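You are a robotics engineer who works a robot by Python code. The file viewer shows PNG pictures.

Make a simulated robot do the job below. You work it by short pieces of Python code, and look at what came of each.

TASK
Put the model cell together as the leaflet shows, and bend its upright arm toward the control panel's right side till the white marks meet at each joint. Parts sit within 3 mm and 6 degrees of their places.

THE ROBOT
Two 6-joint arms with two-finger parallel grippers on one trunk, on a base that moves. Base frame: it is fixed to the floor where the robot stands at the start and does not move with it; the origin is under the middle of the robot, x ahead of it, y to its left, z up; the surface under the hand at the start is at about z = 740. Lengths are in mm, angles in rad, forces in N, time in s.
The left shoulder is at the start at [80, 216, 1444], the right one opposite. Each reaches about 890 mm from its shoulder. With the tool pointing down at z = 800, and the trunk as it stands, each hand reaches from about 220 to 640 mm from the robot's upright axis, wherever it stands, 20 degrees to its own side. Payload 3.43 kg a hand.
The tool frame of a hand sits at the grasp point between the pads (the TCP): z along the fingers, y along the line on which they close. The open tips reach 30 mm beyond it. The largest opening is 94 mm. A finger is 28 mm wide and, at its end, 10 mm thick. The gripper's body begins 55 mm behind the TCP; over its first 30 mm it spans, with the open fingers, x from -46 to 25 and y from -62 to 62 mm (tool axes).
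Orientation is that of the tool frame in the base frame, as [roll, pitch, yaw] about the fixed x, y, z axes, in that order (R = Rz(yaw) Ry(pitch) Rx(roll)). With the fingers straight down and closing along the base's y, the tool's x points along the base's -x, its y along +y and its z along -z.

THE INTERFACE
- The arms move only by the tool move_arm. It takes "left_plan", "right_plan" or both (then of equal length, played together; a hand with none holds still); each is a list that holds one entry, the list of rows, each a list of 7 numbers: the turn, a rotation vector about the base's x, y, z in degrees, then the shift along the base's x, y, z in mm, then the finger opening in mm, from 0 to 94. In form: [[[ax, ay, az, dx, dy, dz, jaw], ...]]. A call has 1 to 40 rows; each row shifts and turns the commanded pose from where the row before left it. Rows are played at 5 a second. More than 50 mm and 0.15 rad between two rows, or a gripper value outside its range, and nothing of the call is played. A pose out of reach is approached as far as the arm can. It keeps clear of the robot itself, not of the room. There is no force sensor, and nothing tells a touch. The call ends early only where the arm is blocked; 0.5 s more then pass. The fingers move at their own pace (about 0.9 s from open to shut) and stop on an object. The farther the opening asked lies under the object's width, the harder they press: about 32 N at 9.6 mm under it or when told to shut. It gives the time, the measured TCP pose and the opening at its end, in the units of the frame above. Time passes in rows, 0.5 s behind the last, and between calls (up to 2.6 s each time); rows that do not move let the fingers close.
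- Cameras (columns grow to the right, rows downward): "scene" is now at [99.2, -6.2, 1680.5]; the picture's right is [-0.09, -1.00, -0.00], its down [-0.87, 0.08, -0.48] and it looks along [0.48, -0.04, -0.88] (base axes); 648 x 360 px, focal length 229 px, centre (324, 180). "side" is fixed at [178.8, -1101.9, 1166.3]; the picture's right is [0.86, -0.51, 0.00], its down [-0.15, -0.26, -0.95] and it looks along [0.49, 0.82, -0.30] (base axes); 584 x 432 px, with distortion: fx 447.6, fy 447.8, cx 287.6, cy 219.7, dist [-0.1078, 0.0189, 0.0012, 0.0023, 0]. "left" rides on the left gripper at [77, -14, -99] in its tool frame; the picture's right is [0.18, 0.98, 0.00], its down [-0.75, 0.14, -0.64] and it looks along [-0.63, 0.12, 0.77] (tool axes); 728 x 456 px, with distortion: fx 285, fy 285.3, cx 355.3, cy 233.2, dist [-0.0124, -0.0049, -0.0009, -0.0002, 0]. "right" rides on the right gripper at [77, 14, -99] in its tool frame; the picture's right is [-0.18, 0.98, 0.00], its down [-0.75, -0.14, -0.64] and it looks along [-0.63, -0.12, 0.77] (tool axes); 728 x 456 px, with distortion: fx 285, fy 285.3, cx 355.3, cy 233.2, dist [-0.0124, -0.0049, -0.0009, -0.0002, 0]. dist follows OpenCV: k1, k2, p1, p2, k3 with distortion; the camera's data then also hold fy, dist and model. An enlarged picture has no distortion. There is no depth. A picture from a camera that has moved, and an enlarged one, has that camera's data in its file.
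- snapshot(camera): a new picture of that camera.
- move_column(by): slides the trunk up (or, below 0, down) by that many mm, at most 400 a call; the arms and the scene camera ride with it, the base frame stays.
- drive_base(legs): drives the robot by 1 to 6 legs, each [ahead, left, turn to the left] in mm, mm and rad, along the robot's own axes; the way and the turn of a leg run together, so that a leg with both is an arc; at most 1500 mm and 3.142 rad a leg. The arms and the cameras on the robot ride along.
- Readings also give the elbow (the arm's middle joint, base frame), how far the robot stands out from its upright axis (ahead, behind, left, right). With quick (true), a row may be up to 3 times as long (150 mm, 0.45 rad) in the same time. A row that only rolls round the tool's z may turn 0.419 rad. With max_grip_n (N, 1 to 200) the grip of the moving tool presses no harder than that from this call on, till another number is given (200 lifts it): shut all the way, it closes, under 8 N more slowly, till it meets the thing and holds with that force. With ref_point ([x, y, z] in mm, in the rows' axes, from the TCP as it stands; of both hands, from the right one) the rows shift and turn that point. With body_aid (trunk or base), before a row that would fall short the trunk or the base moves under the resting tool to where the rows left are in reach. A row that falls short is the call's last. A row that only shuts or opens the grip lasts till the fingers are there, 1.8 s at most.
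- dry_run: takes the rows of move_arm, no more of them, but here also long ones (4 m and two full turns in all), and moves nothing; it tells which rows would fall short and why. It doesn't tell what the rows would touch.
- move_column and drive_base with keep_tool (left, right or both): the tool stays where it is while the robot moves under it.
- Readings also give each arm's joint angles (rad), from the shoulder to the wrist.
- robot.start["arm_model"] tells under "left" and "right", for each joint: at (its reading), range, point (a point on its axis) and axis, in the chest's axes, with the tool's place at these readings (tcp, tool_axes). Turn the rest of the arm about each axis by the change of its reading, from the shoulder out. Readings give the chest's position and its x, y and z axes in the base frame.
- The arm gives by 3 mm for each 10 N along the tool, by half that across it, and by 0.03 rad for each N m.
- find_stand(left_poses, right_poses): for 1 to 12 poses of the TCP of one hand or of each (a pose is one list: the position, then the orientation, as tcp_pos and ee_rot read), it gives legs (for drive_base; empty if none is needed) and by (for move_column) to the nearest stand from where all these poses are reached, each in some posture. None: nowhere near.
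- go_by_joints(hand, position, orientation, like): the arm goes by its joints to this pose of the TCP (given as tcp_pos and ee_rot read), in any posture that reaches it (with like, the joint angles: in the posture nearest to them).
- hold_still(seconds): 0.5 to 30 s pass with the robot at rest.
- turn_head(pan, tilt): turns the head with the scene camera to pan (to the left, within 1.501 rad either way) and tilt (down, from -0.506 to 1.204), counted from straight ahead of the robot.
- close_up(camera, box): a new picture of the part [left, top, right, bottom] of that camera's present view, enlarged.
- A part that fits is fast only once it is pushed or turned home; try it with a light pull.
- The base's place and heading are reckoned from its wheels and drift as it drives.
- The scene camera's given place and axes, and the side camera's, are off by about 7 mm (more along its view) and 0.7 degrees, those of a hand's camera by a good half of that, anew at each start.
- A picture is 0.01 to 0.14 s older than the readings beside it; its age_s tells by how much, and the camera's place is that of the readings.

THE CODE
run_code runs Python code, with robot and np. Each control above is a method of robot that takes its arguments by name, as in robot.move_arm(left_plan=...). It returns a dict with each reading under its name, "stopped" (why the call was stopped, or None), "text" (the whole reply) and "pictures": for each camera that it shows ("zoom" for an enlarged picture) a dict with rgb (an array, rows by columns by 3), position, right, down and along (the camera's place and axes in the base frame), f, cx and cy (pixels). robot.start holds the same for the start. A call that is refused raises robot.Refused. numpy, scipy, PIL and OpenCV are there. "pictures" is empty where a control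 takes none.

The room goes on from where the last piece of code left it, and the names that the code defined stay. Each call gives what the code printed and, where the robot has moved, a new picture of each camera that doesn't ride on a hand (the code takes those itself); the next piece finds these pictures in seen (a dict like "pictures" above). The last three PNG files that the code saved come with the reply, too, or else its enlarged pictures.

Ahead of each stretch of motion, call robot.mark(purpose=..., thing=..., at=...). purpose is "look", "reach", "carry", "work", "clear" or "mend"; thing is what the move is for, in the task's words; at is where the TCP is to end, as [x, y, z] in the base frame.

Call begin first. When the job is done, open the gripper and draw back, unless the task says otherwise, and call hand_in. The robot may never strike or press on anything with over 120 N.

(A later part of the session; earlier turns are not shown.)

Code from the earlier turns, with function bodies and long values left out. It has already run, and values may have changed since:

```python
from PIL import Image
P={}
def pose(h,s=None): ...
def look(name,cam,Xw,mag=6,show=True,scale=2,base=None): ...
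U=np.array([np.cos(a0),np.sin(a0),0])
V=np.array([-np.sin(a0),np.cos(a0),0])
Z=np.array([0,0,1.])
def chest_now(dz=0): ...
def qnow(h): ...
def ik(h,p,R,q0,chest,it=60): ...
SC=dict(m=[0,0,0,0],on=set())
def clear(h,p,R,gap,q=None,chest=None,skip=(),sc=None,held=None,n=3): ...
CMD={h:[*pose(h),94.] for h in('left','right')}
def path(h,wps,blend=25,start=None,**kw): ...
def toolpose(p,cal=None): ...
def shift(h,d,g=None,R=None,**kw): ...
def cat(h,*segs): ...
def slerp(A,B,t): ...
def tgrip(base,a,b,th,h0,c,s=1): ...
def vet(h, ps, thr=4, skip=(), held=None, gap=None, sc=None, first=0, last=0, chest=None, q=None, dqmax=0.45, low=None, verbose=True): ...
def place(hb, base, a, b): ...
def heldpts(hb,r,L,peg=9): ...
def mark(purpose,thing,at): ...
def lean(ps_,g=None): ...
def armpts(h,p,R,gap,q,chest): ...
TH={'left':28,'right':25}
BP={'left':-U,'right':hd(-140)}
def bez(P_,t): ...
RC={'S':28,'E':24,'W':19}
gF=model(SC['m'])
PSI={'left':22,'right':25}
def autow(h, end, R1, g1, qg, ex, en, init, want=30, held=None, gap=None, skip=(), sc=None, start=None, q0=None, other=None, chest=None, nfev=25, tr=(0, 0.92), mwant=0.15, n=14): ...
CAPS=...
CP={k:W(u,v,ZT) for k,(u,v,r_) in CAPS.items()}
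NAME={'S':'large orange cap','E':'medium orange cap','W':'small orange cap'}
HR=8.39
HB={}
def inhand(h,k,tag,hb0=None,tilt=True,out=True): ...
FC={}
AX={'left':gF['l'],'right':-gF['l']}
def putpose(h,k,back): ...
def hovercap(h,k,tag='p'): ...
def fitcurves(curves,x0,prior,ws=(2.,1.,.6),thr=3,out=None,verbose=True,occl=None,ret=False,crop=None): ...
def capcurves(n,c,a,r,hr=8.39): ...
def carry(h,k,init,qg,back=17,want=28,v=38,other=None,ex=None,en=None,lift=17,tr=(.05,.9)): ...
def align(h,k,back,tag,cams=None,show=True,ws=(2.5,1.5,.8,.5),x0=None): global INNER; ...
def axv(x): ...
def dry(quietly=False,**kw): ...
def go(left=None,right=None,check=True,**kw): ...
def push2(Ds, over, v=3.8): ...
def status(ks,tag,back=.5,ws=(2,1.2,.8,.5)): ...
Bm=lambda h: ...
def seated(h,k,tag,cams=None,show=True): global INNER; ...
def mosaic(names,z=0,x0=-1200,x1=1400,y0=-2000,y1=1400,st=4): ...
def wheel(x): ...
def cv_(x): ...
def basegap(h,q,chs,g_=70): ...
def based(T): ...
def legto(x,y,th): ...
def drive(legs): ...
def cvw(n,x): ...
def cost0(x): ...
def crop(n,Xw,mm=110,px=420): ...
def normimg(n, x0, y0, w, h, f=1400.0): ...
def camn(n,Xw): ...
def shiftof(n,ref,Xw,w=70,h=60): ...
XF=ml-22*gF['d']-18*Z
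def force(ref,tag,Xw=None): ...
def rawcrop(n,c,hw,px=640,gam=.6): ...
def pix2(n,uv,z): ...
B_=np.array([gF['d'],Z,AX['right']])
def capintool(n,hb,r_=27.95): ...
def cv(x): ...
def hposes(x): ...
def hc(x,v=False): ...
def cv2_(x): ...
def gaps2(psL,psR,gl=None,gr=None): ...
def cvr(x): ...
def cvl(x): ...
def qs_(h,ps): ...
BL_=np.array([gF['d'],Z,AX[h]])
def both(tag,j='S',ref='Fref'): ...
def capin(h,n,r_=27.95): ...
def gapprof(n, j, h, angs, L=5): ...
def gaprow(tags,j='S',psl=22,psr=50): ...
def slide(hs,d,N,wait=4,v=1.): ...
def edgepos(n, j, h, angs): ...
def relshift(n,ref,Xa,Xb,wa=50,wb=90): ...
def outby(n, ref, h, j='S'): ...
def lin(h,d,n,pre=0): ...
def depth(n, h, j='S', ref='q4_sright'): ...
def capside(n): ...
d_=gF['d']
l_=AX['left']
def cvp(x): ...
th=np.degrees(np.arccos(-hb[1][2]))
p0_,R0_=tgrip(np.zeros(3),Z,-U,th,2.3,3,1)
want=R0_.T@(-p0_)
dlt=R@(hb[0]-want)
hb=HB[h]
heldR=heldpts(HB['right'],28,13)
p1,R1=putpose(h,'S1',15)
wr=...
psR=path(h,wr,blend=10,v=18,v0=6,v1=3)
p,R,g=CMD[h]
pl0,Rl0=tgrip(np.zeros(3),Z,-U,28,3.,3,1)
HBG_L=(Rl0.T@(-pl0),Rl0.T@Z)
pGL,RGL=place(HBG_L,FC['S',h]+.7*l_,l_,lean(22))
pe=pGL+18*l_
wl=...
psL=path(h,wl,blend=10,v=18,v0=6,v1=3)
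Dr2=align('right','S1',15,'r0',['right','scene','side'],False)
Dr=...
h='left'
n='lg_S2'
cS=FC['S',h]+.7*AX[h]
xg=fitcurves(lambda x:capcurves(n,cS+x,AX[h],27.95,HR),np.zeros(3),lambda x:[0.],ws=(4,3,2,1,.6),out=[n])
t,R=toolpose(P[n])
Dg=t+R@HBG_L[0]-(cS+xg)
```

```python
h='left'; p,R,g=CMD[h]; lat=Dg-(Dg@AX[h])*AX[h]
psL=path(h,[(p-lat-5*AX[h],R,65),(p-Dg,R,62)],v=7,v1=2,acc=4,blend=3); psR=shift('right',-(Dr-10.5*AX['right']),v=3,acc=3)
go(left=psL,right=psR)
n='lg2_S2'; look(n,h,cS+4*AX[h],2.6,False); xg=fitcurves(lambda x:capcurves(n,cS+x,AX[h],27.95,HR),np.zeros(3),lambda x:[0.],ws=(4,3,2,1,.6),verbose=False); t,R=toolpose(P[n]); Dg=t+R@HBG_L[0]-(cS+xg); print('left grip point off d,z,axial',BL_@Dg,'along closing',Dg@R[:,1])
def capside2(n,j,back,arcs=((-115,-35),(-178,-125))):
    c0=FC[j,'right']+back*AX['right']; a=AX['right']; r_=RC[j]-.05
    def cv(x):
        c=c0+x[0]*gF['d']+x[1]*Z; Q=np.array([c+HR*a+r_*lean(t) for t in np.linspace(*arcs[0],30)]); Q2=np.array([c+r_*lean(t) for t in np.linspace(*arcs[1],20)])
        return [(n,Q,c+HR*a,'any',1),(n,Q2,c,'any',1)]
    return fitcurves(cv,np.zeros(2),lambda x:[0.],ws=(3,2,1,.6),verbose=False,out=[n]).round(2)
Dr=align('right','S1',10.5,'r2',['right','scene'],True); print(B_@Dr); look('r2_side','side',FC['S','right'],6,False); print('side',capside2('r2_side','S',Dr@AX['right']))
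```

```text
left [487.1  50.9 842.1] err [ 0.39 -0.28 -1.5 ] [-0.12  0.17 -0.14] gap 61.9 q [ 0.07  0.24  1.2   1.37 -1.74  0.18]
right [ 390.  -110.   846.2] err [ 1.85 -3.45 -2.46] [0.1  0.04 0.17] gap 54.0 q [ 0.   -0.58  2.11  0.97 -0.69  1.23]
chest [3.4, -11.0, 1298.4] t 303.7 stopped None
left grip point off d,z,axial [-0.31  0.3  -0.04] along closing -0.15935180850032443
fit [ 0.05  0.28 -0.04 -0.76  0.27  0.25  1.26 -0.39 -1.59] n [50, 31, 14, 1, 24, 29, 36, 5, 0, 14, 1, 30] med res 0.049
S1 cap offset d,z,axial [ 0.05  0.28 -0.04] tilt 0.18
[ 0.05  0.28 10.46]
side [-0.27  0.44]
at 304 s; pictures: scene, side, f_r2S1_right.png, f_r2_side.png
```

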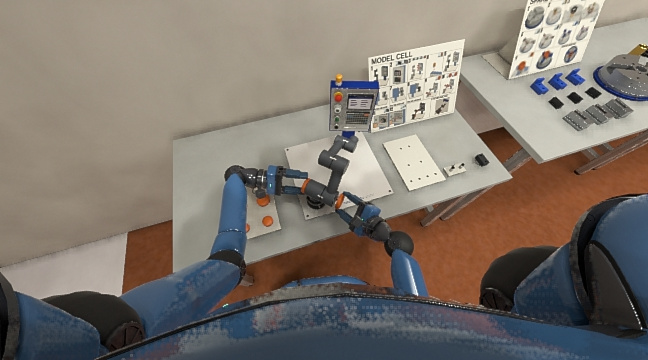

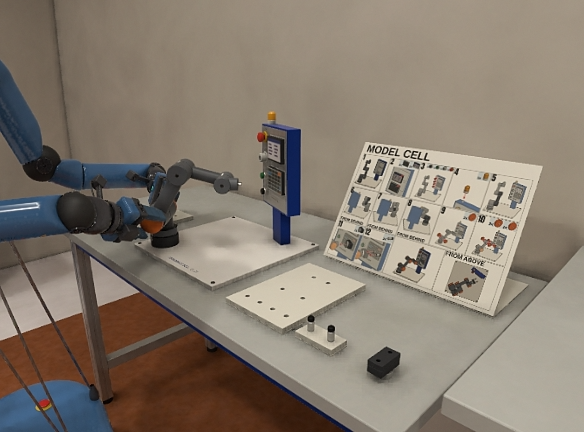

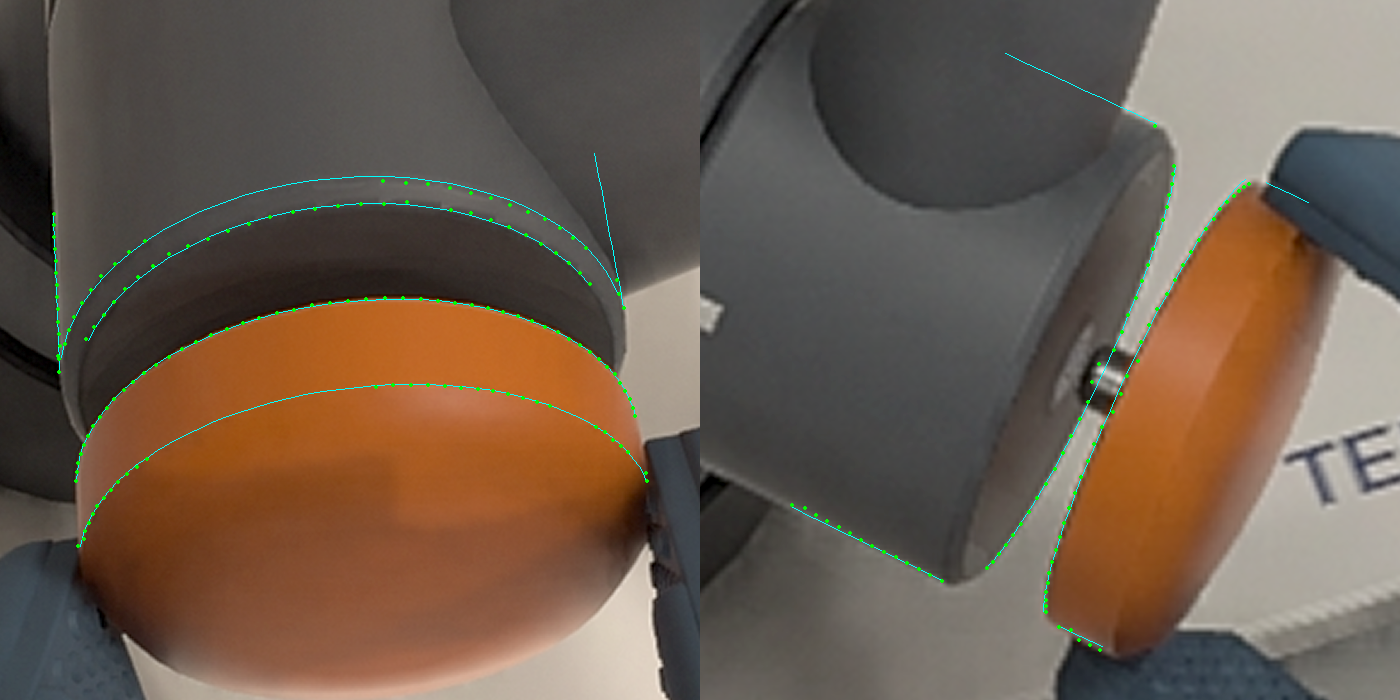

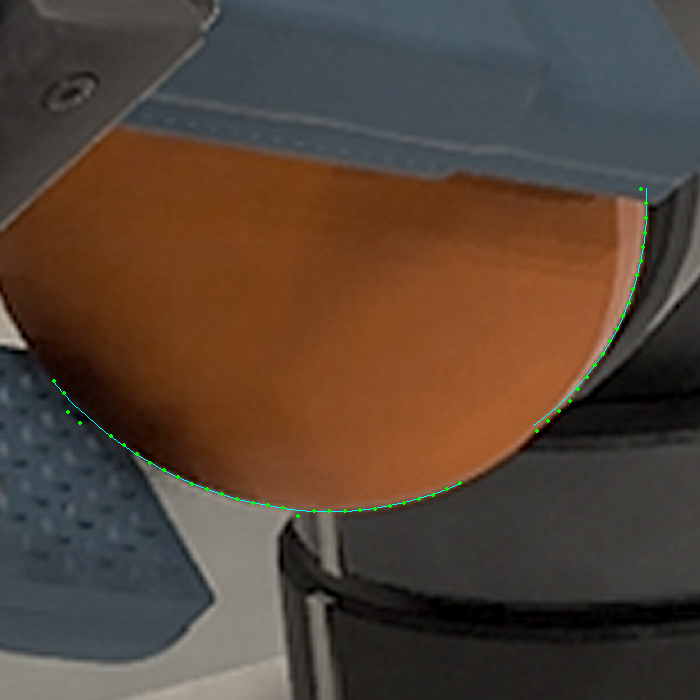

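```python
p,R,g=CMD['left']; go(left=[(p,R,45.)],max_grip_n=1)
look('Fref','scene',XF,6,False); HB['left']=inhand('left','S2','g1',HBG_L,out=False); print('left depth',depth('Fref','left'))
def pressrows(h,D,over,fast=3.,slow=1.,zone=2.2):
    # D: offset of the cap's rim edge from the face; contact at 0.3
    p,R,g=CMD[h]; a=AX[h]; dep=D@a-.3; lat=-(D-(D@a)*a); n1=max(1,int(np.ceil((dep-zone)/fast))); n2=int(np.ceil((zone+over)/slow))
    ds=np.r_[np.linspace(0,dep-zone,n1+1)[1:],dep-zone+np.linspace(0,zone+over,n2+1)[1:]]
    return [(p+lat-x*a,R,g) for x in ds]
h='right'; e0=(pose(h)[0]-CMD[h][0])@AX[h]; Dr=10.46*AX[h]+.45*Z; ps=pressrows(h,Dr,2.6); mark('mend','large orange cap',ps[-1][0]); go(right=ps)
print('lag',(pose(h)[0]-CMD[h][0])@AX[h]-e0)
both('r3'); capin('right','r3_right'); capin('left','r3_left'); dR,dL=depth('r3_sright','right'),depth('r3_sleft','left'); print('right',dR,'left',dL); look('r3_side','side',FC['S','right'],6,False); print('lateral',capside('r3_side'))
Image.fromarray(gaprow(['q4','q9','r3'])).save('hist2.png')
```

```text
left [487.4  50.8 842. ] err [ 0.69 -0.38 -1.6 ] [ 0.04  0.11 -0.14] gap 55.1 q [ 0.07  0.24  1.2   1.37 -1.74  0.18]
right [ 390.1 -110.   846.2] err [ 1.95 -3.45 -2.46] [0.1  0.04 0.11] gap 54.0 q [ 0.   -0.58  2.11  0.97 -0.69  1.23]
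chest [2.6, -9.9, 1300.8] t 305.4 stopped None
fit [-0.05  0.02 -0.03 -0.18 -0.01] n [49, 47] med res 0.032
lg1_S2 in tool [12.41  0.02 34.03] [-0.47  0.   -0.88]
left depth 61.0
left [487.4  50.8 841.9] err [ 0.69 -0.38 -1.7 ] [-0.06  0.22  0.01] gap 54.8 q [ 0.07  0.24  1.2   1.37 -1.74  0.18]
right [ 393.7 -100.8  845.5] err [-1.11 -5.13 -2.71] [ 0.14 -0.09 -0.17] gap 54.0 q [-0.06 -0.56  2.1   0.92 -0.64  1.31]
chest [2.7, -12.0, 1298.2] t 307.1 stopped None
lag 3.0344125552395544
trunk shift [-0.82 -0.13] ~ net force toward the left 8 N cc 0.985
right cap against tool d,z,out [-0.01  0.04  0.17]
left cap against tool d,z,out [ 0.04 -0.02 -0.07]
right 44.72 left 61.0
lateral [-0.31 -0.04]
at 307 s; pictures: scene, side, hist.png, hist2.png
```

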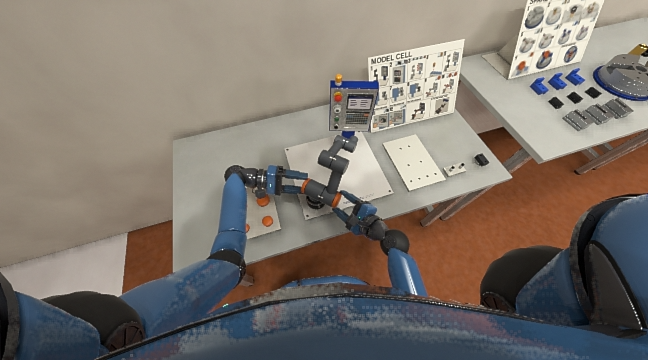

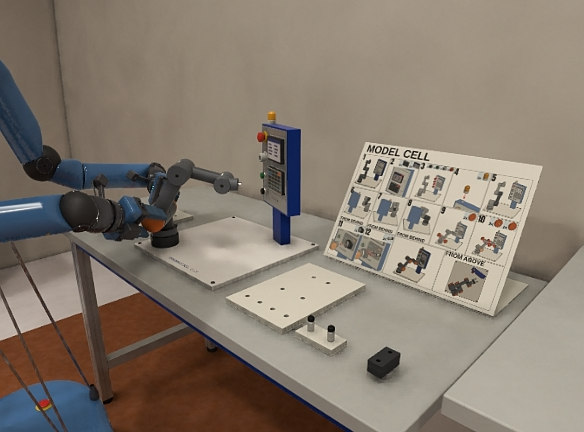

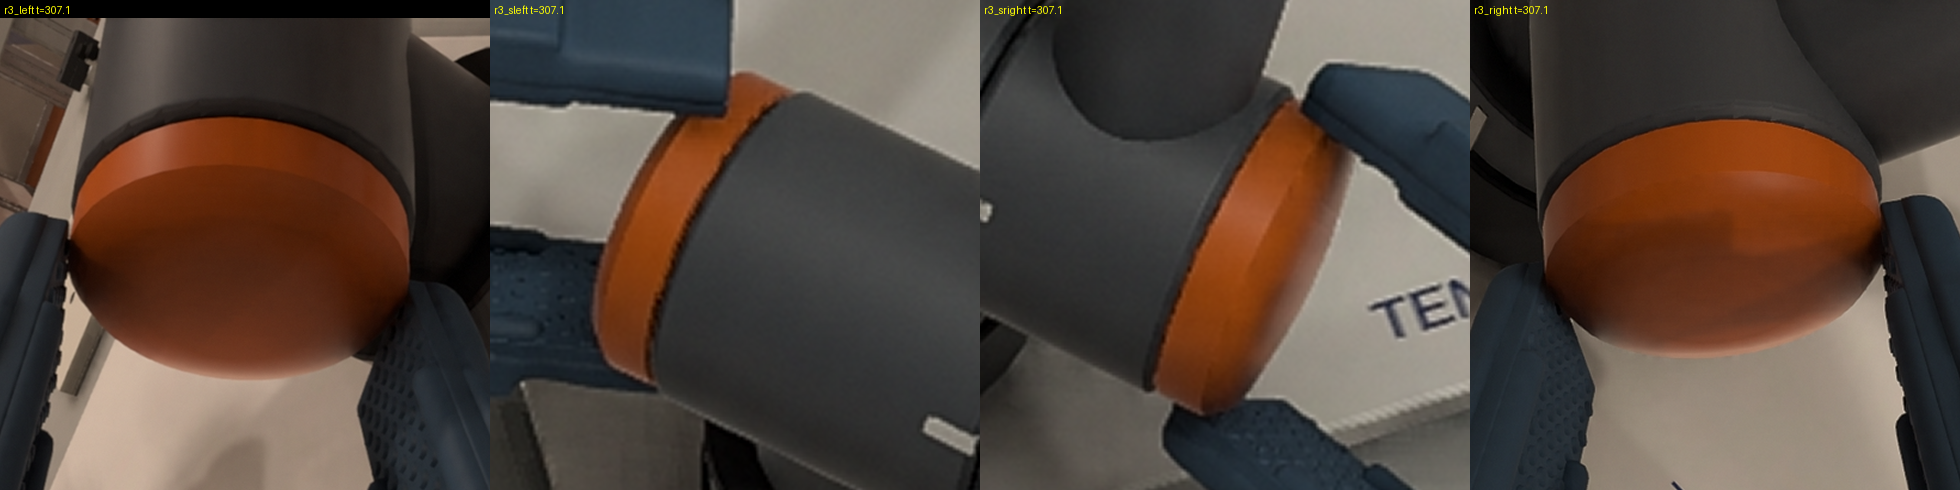

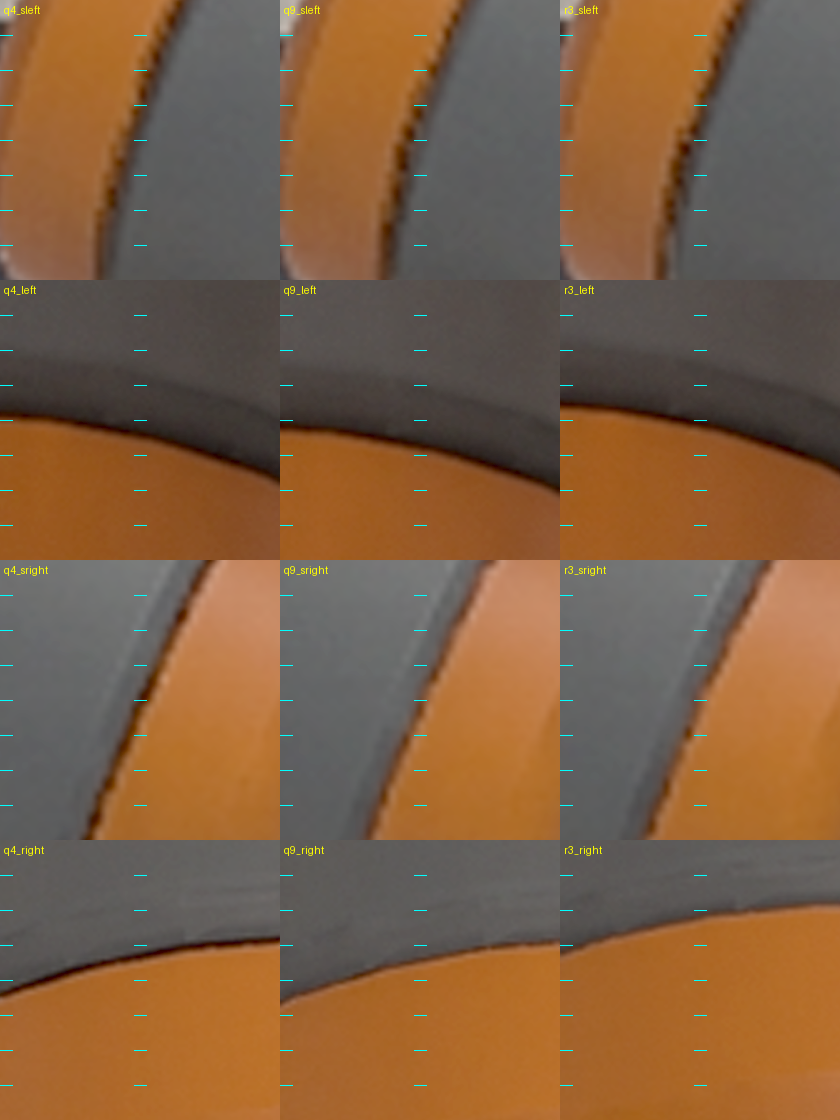

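```python
mark('work','large orange cap',CMD['right'][0]+4.2*AX['right']); go(right=lin('right',4.3,5))
print('lag',(pose('right')[0]-CMD['right'][0])@AX['right']-e0)
both('r4'); capin('right','r4_right'); capin('left','r4_left'); dR,dL=depth('r4_sright','right'),depth('r4_sleft','left'); print('right',dR,'left',dL)
Image.fromarray(gaprow(['q4','r3','r4'])).save('hist2.png')
```

```text
left [487.4  50.8 841.8] err [ 0.69 -0.38 -1.8 ] [-0.17  0.11 -0.18] gap 54.8 q [ 0.07  0.24  1.2   1.37 -1.74  0.18]
right [ 393.7 -101.3  845.5] err [ 1.14 -1.96 -2.71] [ 0.14 -0.09 -0.17] gap 54.0 q [-0.05 -0.56  2.1   0.92 -0.64  1.3 ]
chest [3.1, -10.9, 1298.6] t 308.3 stopped None
lag -0.8392217724754125
trunk shift [-0.09 -0.08] ~ net force toward the left 1 N cc 0.99
right cap against tool d,z,out [-0.06  0.1   0.28]
left cap against tool d,z,out [ 0.08 -0.01 -0.11]
right 45.01 left 61.07
at 308 s; pictures: scene, side, hist.png, hist2.png
```

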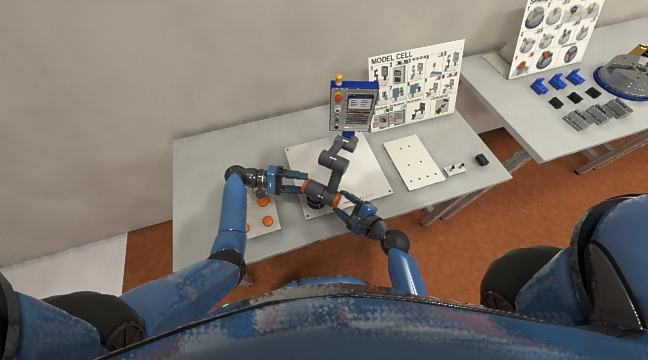

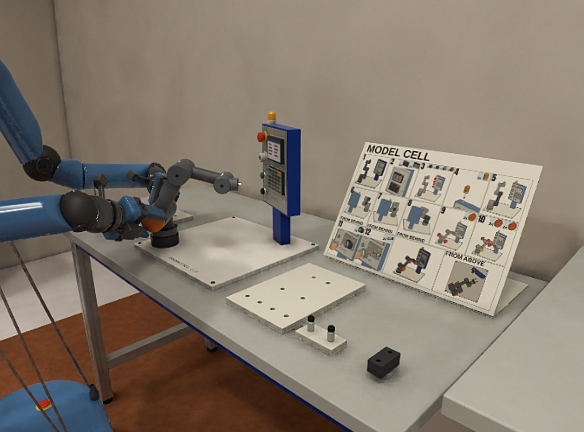

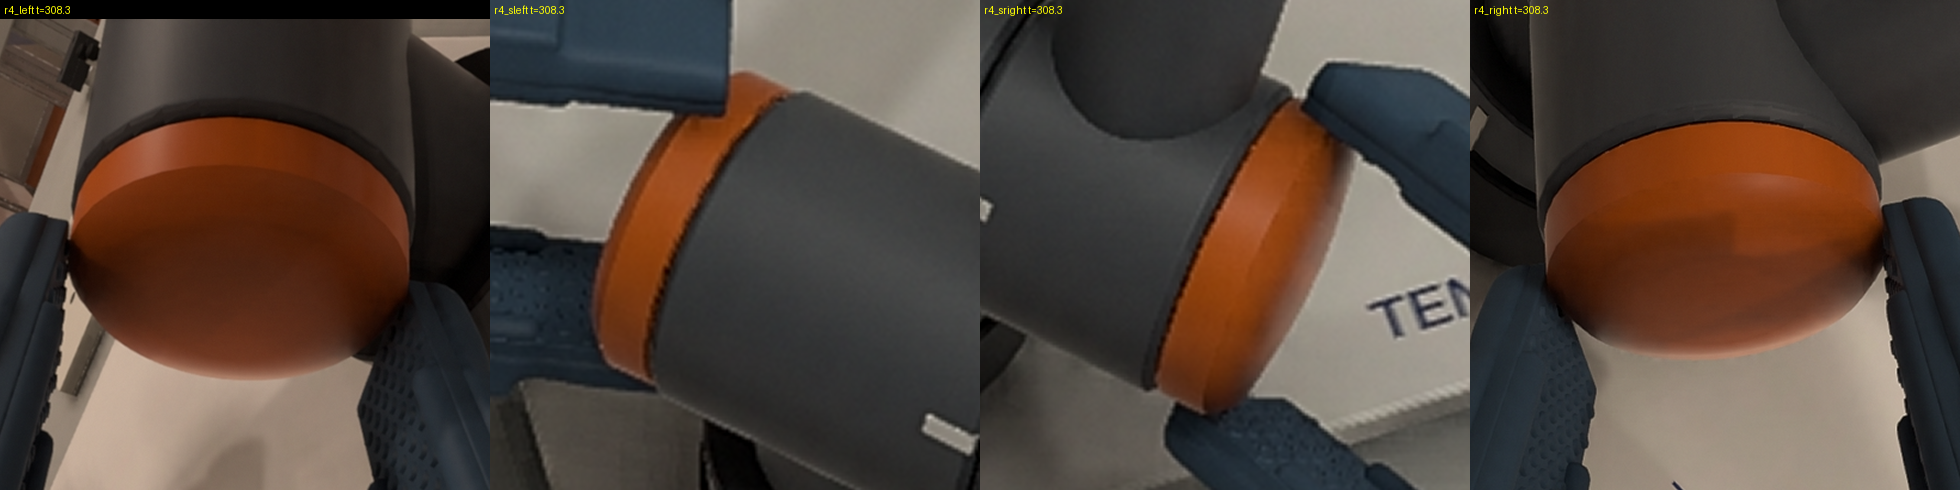

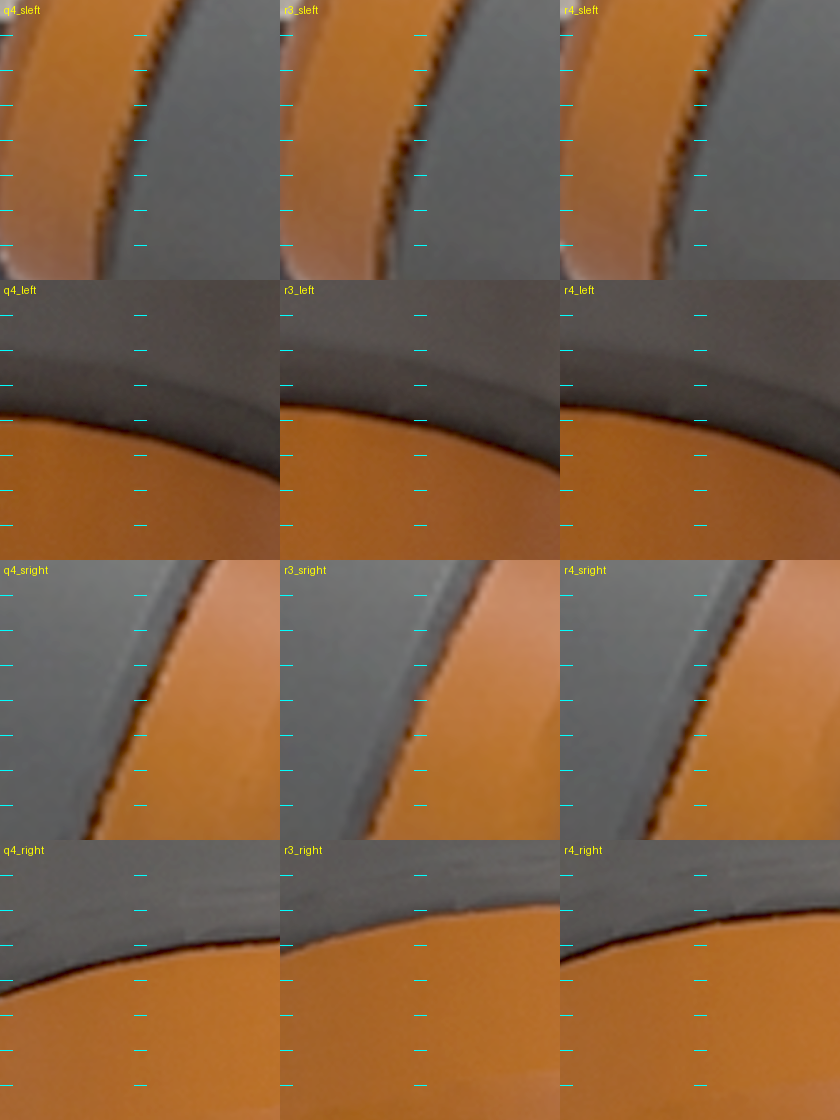

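```python
eL=(pose('left')[0]-CMD['left'][0])@AX['left']; go(right=lin('right',-.7,3),left=lin('left',1.3,3))
print('lag right',(pose('right')[0]-CMD['right'][0])@AX['right']-e0,'left',(pose('left')[0]-CMD['left'][0])@AX['left']-eL)
both('r5'); capin('right','r5_right'); capin('left','r5_left'); dR,dL=depth('r5_sright','right'),depth('r5_sleft','left'); print('right',dR,'left',dL)
Image.fromarray(gaprow(['r3','r4','r5'])).save('hist2.png')
```

```text
left [487.3  50.8 842. ] err [-0.09 -1.49 -1.6 ] [-0.01  0.22 -0.01] gap 54.8 q [ 0.07  0.24  1.2   1.37 -1.74  0.18]
right [ 393.8 -101.3  845.5] err [ 0.87 -2.56 -2.71] [ 0.14 -0.09 -0.17] gap 54.0 q [-0.05 -0.56  2.1   0.92 -0.64  1.3 ]
chest [3.3, -11.1, 1298.6] t 309.1 stopped None
lag right -0.19145674677306745 left -1.3522349742976485
trunk shift [-0.31  0.26] ~ net force toward the left 3 N cc 0.982
right cap against tool d,z,out [-0.01  0.04  0.19]
left cap against tool d,z,out [-0.02  0.01  0.07]
right 45.05 left 60.94
at 309 s; pictures: scene, side, hist.png, hist2.png
```

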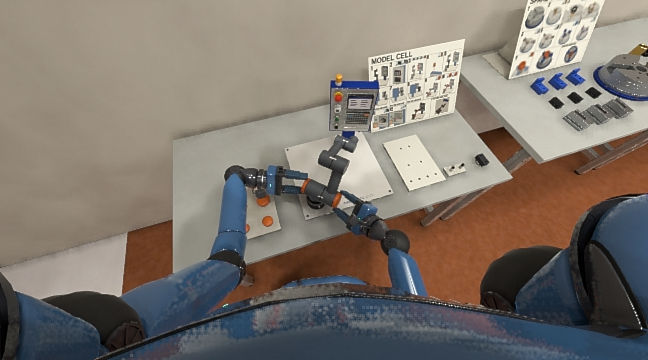

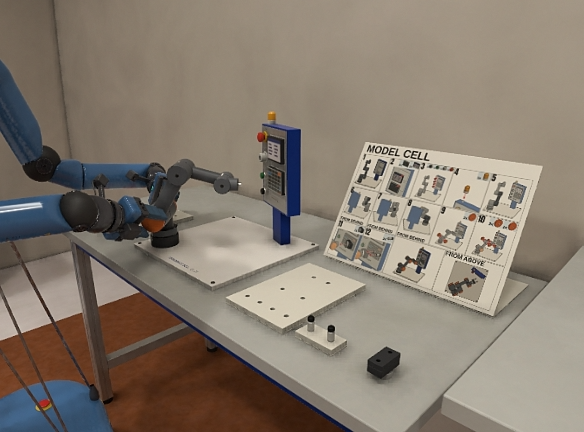

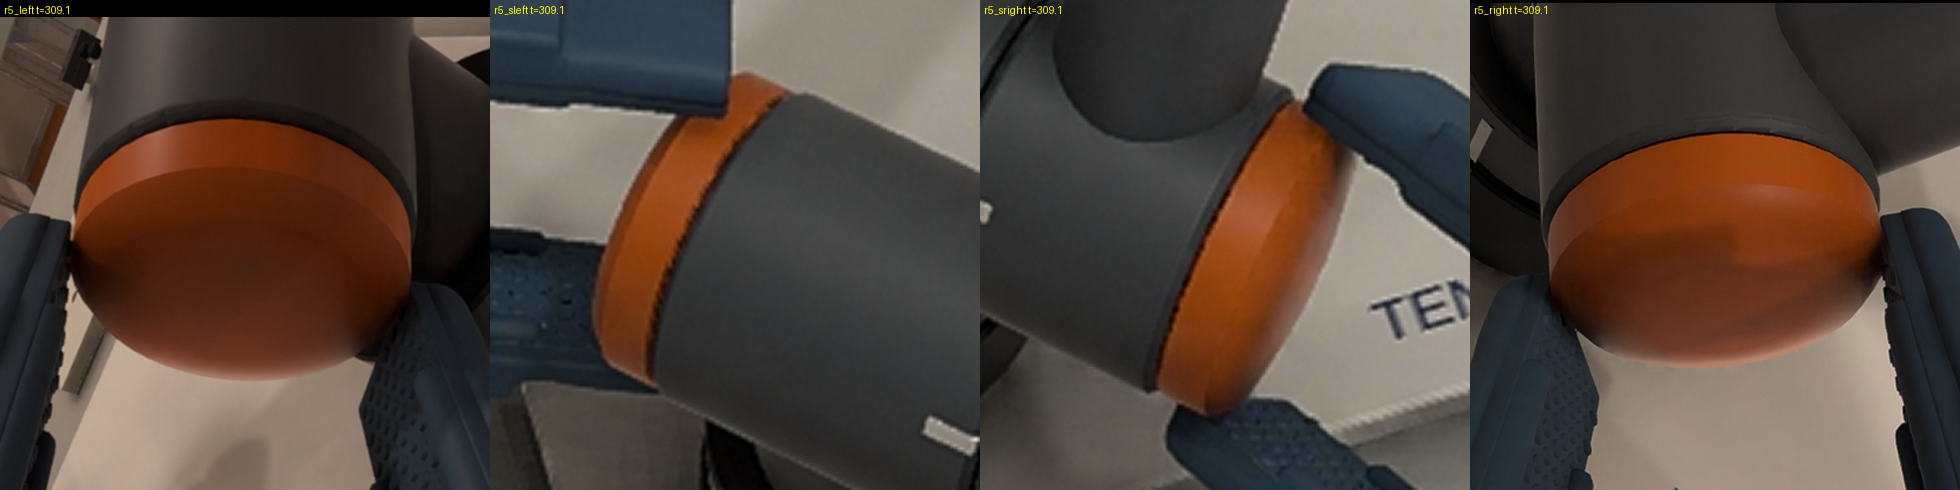

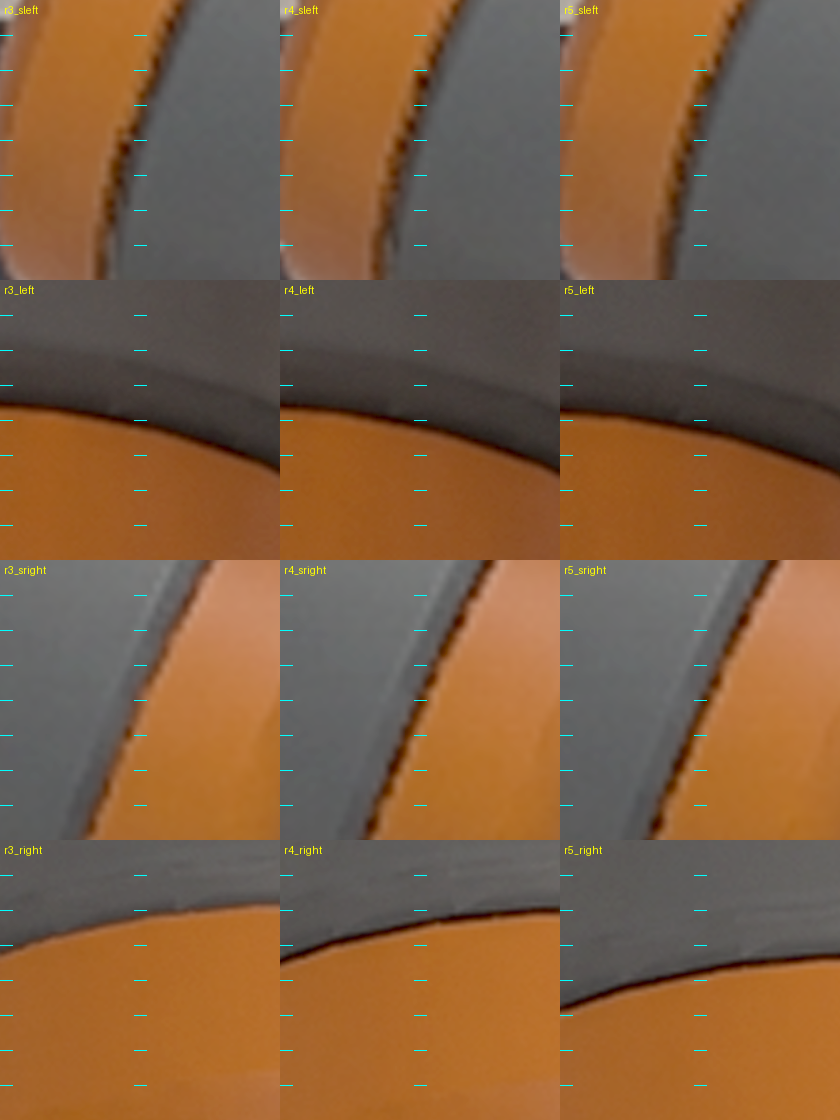

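```python
mark('clear','large orange caps',CMD['right'][0]); go(left=[(CMD['left'][0],CMD['left'][1],66.)],right=[(CMD['right'][0],CMD['right'][1],66.)])
both('r6'); print('right',depth('r6_sright','right'),'left',depth('r6_sleft','left')); look('r6_side','side',FC['S','right'],6,False); print('lateral',capside('r6_side')); capin('right','r6_right'); capin('left','r6_left')
```

```text
left [488.1  51.8 841.9] err [ 0.71 -0.49 -1.7 ] [ 0.05  0.22 -0.03] gap 66.0 q [ 0.08  0.24  1.2   1.37 -1.74  0.18]
right [ 393.5 -101.2  845.6] err [ 0.57 -2.46 -2.61] [0.17 0.01 0.08] gap 66.0 q [-0.05 -0.56  2.1   0.93 -0.64  1.3 ]
chest [3.0, -10.9, 1298.6] t 310.1 stopped None
trunk shift [ 0.1  -0.07] ~ net force toward the left -1 N cc 0.988
right 45.05 left 60.98
lateral [-0.13 -0.18]
right cap against tool d,z,out [-0.09 -0.43  0.49]
left cap against tool d,z,out [ 0.41 -0.75 -1.28]
at 310 s; pictures: scene, side, hist.png
```

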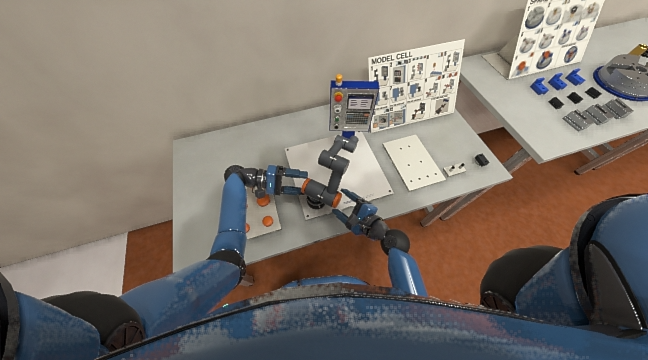

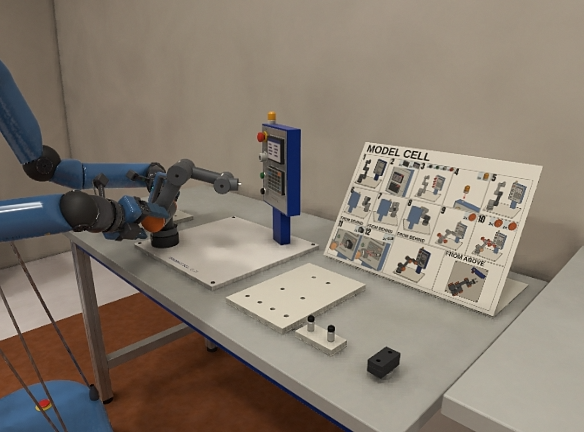

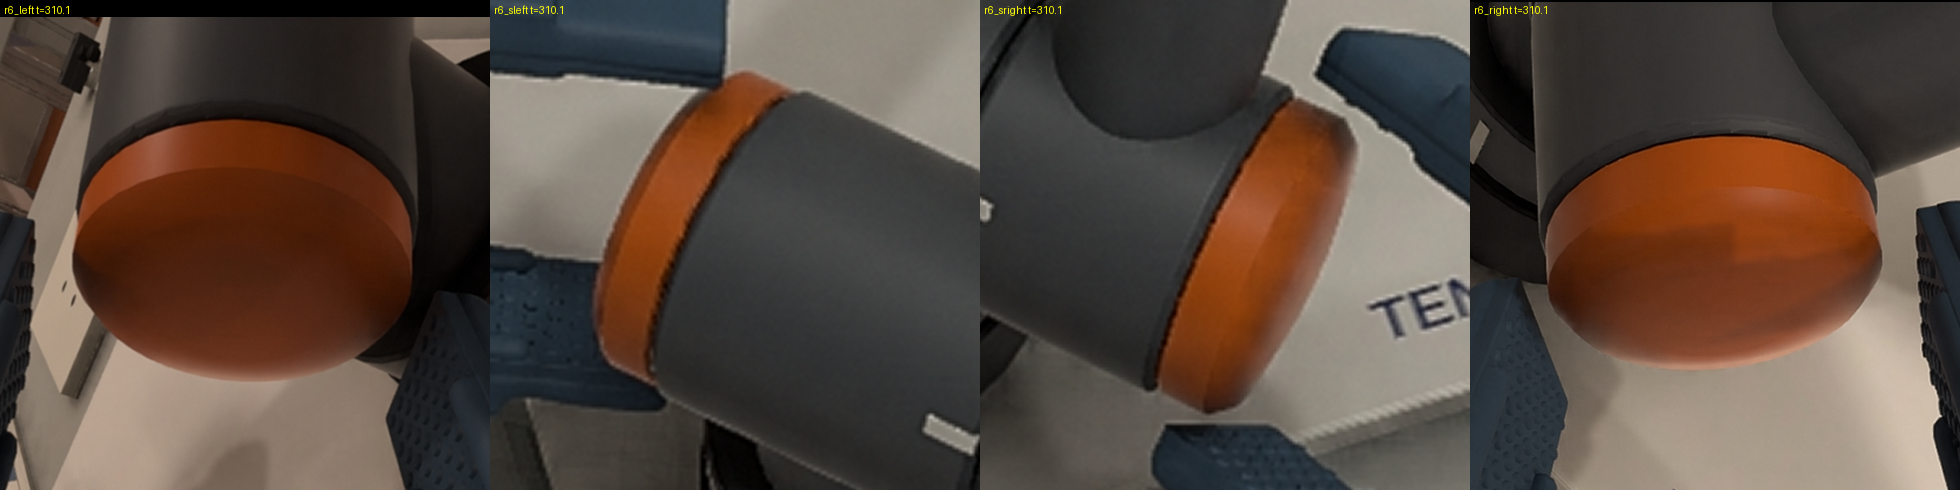

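```python
SC['on']|={'SL','SR'}; ch=chest_now(); sc0={'m':SC['m'],'on':SC['on']}; PSI['right']=25
def cappick(h,c,up=0): return tgrip(np.array(c,float)+up*Z,Z,BP[h],TH[h],2.6,2.5,1)
QP={'right':[-.9,.4,1.25,-.27,-1.3,.67],'left':[.2,0,1.8,0,-1.3,0]}
def toTray(j,back={'left':24,'right':22},init=None,qs=None,standby=85,delay=2):
    ch=chest_now(); r_=RC[j]; out={}
    h='left'; p,R,g=CMD[h]; o1=path(h,[(p+back[h]*AX[h],R,g)],v=14,v0=4,v1=14,acc=7); st=o1[-1]; pe,Re=cappick(h,CP[j+'2'],50); pe=pe+standby*V
    w=autow(h,pe,Re,2*r_+16,QP[h],50*AX[h]+20*Z,30*Z-20*V,[list(st[0]*.6+pe*.4+[0,0,70]),list(st[0]*.3+pe*.7+[0,0,60])],want=35,start=st,tr=(.05,.95))
    out[h]=o1+path(h,w,blend=15,v=42,start=st,v0=14); qL=vet(h,out[h],thr=6,first=3,low=0); oth=armpts(h,*out[h][-1],qL,ch)
    h='right'; p,R,g=CMD[h]; o1=path(h,[(p+back[h]*AX[h],R,g)],v=14,v0=4,v1=14,acc=7); st=o1[-1]; pe,Re=cappick(h,CP[j+'1'],22)
    w=autow(h,pe,Re,2*r_+16,QP[h],35*AX[h]+35*Z,70*Z,init or [[300,-60,1020],[350,120,980]],want=30,start=st,other=oth,tr=(.05,.9),nfev=40,n=16)
    out[h]=[(p,R,g)]*delay+o1+path(h,w,blend=15,v=42,start=st,v0=14,v1=4); vet(h,out[h],thr=6,first=3+delay,low=0)
    print(gaps2(out['left'],out['right']),dry(**out)); return out
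pl_=toTray('E',delay=0)
```

```text
autow [496. 187. 865. 463. 258. 866.] viol 0.1 len 302.0
left 18 rows; ik err 0.0 margin 0.15 min|j6| 1.47 max dq 0.12 q end [ 0.41 -0.18  2.13  0.09 -1.47 -0.18] [(2.6, 0, ('fing', 'msh')), (11.3, 0, ('fing', 'mbase')), (34.3, 2, ('body', 'E1')), (38.4, 2, ('body', 'ctray'))]
autow [319. -72. 952. 369.  53. 914.] viol 1.7 len 412.0
right 22 rows; ik err 0.0 margin 0.15 min|j6| 0.66 max dq 0.15 q end [-0.9   0.38  1.37 -0.27 -1.41  0.68] [(3.8, 0, ('fing', 'msh')), (8.2, 0, ('fing', 'mup')), (14.6, 21, ('fing', 'E1')), (21.8, 21, ('fing', 'E2'))]
every row is in reach
[122, 139, 159, 181, 190, 198, 204, 209, 211, 211, 209, 200, 185, 170, 152, 134, 116, 98, 72, 56, 47, 45] True
at 310 s; pictures: scene, side
```

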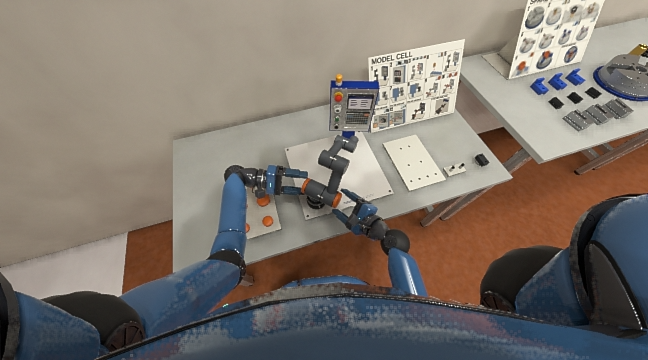

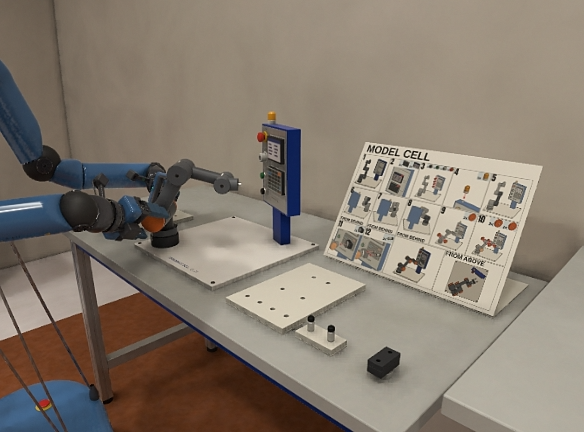

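```python
def rowclear(h,ps,held=None,gap=None,sc=None):
    q=qnow(h); ch=chest_now(); o=[]
    for p,R,g in ps: q=ik(h,p,R,q,ch)[0]; c=clear(h,p,R,gap or g,q,ch,(),sc,held,n=1)[0]; o.append(f'{c[0]:.0f}{c[1][0]}:{c[2]}')
    print(h,' '.join(o))
for h in pl_: rowclear(h,pl_[h])
mark('reach','medium orange cap',cappick('right',CP['E1'])[0]); go(**pl_,max_grip_n=200)
tR=hovercap('right','E1')
```

```text
left 3f:msh 5f:msh 15f:msh 32f:msh 45f:msh 56f:E1 52f:E1 45f:E1 46f:E1 49f:E1 48f:E2 49f:E2 52f:E2 61f:E2 65f:E2 57f:E2 50f:E2 44f:E2
right 4f:msh 4f:msh 10f:msh 20f:msh 24f:msh 26f:msh 26f:msh 29f:mup 31f:msh 28f:msh 31f:msh 35f:msh 37f:msh 37f:msh 36f:msh 34f:msh 35f:msh 47f:msh 64f:msh 45f:E1 24f:E1 15f:E1
left [424.2 349.6 837.9] err [ 0.38 -0.7  -0.32] [ 0.22  0.09 -0.13] gap 64.9 q [ 0.41 -0.18  2.13  0.09 -1.47 -0.18]
right [468.5 185.1 807.5] err [ 1.79 -1.72 -2.78] [-0.14  0.22 -0.06] gap 65.0 q [-0.89  0.38  1.36 -0.27 -1.41  0.68]
chest [2.9, -10.8, 1298.6] t 315.0 stopped None
fit [ 0.24 -0.66 -0.42] n [40, 36] med res 0.03
true tool [467.94 185.48 807.88] CMD [466.71 186.82 810.28] diff [ 1.23 -1.34 -2.4 ]
at 315 s; pictures: scene, side, f_rp_E1.png
```

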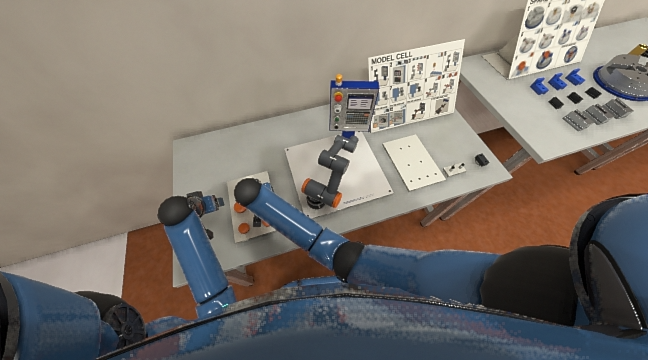

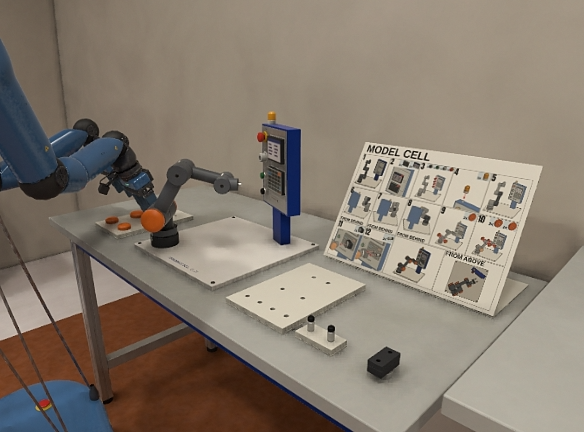

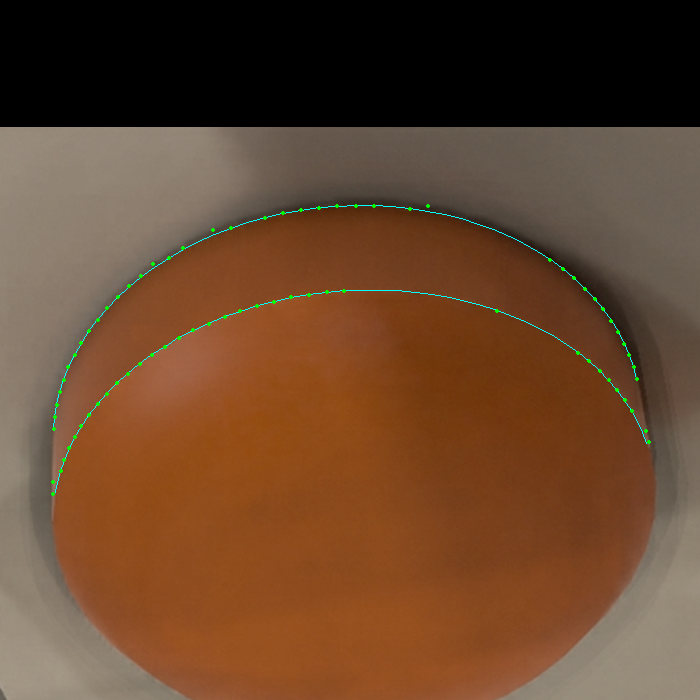

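```python
def h0of(hb): return (np.array([13.7,0,30])-hb[0])@hb[1]
def pickcap(h,k,t):
    CMD[h][0]=t; p,R=cappick(h,CP[k]); r_=CAPS[k][2]
    ps=path(h,[(p,R,2*r_+10)],v=10,v1=2.5,acc=6); vet(h,ps,thr=2,skip=(('fing','ctray'),)); mark('reach',NAME[k[0]],p); go(**{h:ps})
    hb=inhand(h,k,'d',None,tilt=False,out=False); h0=h0of(hb); print('h0 %.2f side %.2f'%(h0,hb[0][1])); p,R,g=CMD[h]
    ps=[] if 1.6<h0<3.6 else [(p+(2.6-h0)*Z,R,g)]*2
    p=ps[-1][0] if ps else p; go(**{h:ps+[(p,R,2*r_-11)]})
    HB[h]=inhand(h,k,'c',hb,tilt=False,out=False); print('h0 %.2f'%h0of(HB[h]))
print(NAME); pickcap('right','E1',tR)
SC['on']|={'E1'}
psR=carry('right','E1',[[400,120,1000],[330,-120,1000]],[.1,-.4,2.2,1.1,-.85,.9],back=16,other=armpts('left',*CMD['left'],qnow('left'),ch))
rowclear('right',psR,heldpts(HB['right'],24,13),48); print(qs_('right',psR)[-8:].round(2)); print(dry(right=psR))
```

```text
{'S': 'large orange cap', 'E': 'medium orange cap', 'W': 'small orange cap'}
right 3 rows; ik err 0.0 margin 0.62 min|j6| 1.34 max dq 0.03 q end [-0.9   0.38  1.3  -0.28 -1.34  0.69] [(4.8, 2, ('fing', 'E1')), (15.2, 2, ('fing', 'table')), (20.4, 0, ('fing', 'E2')), (58.6, 2, ('fing', 'W1'))]
left [424.3 349.6 837.8] err [ 0.48 -0.7  -0.42] [ 0.22  0.09 -0.13] gap 64.9 q [ 0.41 -0.18  2.13  0.09 -1.47 -0.18]
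right [467.8 186.9 790. ] err [1.09 0.08 1.72] [-0.09  0.23 -0.04] gap 62.1 q [-0.9   0.38  1.3  -0.27 -1.35  0.69]
chest [3.0, -10.7, 1298.6] t 316.5 stopped None
fit [ 0.16  0.79  0.21 -0.   -0.  ] n [40, 36] med res 0.026
rd_E1 in tool [12.7   0.79 33.62] [-0.42  0.   -0.91]
h0 2.86 side 0.79
left [424.2 349.7 837.8] err [ 0.38 -0.6  -0.42] [ 0.22  0.09 -0.13] gap 64.9 q [ 0.41 -0.18  2.13  0.09 -1.47 -0.18]
right [468.  187.  789.7] err [1.29 0.18 1.42] [-0.09  0.23 -0.04] gap 46.7 q [-0.9   0.38  1.3  -0.27 -1.35  0.69]
chest [2.9, -10.6, 1298.6] t 317.1 stopped None
fit [ 0.04 -0.79 -0.56 -0.    0.  ] n [40, 35] med res 0.026
rc_E1 in tool [12.73  0.   33.06] [-0.42 -0.   -0.91]
h0 2.36
autow [349.  43. 906. 304. -86. 942.] viol 2.0 len 441.0
right 22 rows; ik err 0.0 margin 0.14 min|j6| 0.92 max dq 0.14 q end [ 0.25 -0.45  2.22  1.17 -0.92  0.81] [(-3.7, 0, ('held', 'ctray')), (7.0, 21, ('held', 'mel')), (7.5, 0, ('fing', 'ctray')), (8.0, 21, ('held', 'mup'))]
right -4h:ctray 3h:ctray 9h:ctray 22h:ctray 34h:ctray 48h:W1 47b:msh 40f:msh 38f:msh 38f:msh 37f:msh 34f:msh 30f:msh 26f:msh 24f:msh 30f:msh 25f:mel 25h:mel 25h:mel 22h:mel 17h:mel 7h:mel
[[-0.05 -0.46  2.43  0.69 -1.27  0.85]
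 [ 0.08 -0.48  2.41  0.82 -1.25  0.81]
 [ 0.19 -0.5   2.39  0.93 -1.23  0.77]
 [ 0.27 -0.5   2.35  1.02 -1.19  0.76]
 [ 0.31 -0.5   2.32  1.1  -1.13  0.76]
 [ 0.31 -0.49  2.27  1.17 -1.04  0.76]
 [ 0.29 -0.47  2.24  1.2  -0.95  0.78]
 [ 0.25 -0.45  2.22  1.17 -0.92  0.81]]
every row is in reach
True
at 317 s; pictures: scene, side, 1388_zoom.png, 1392_zoom.png
```

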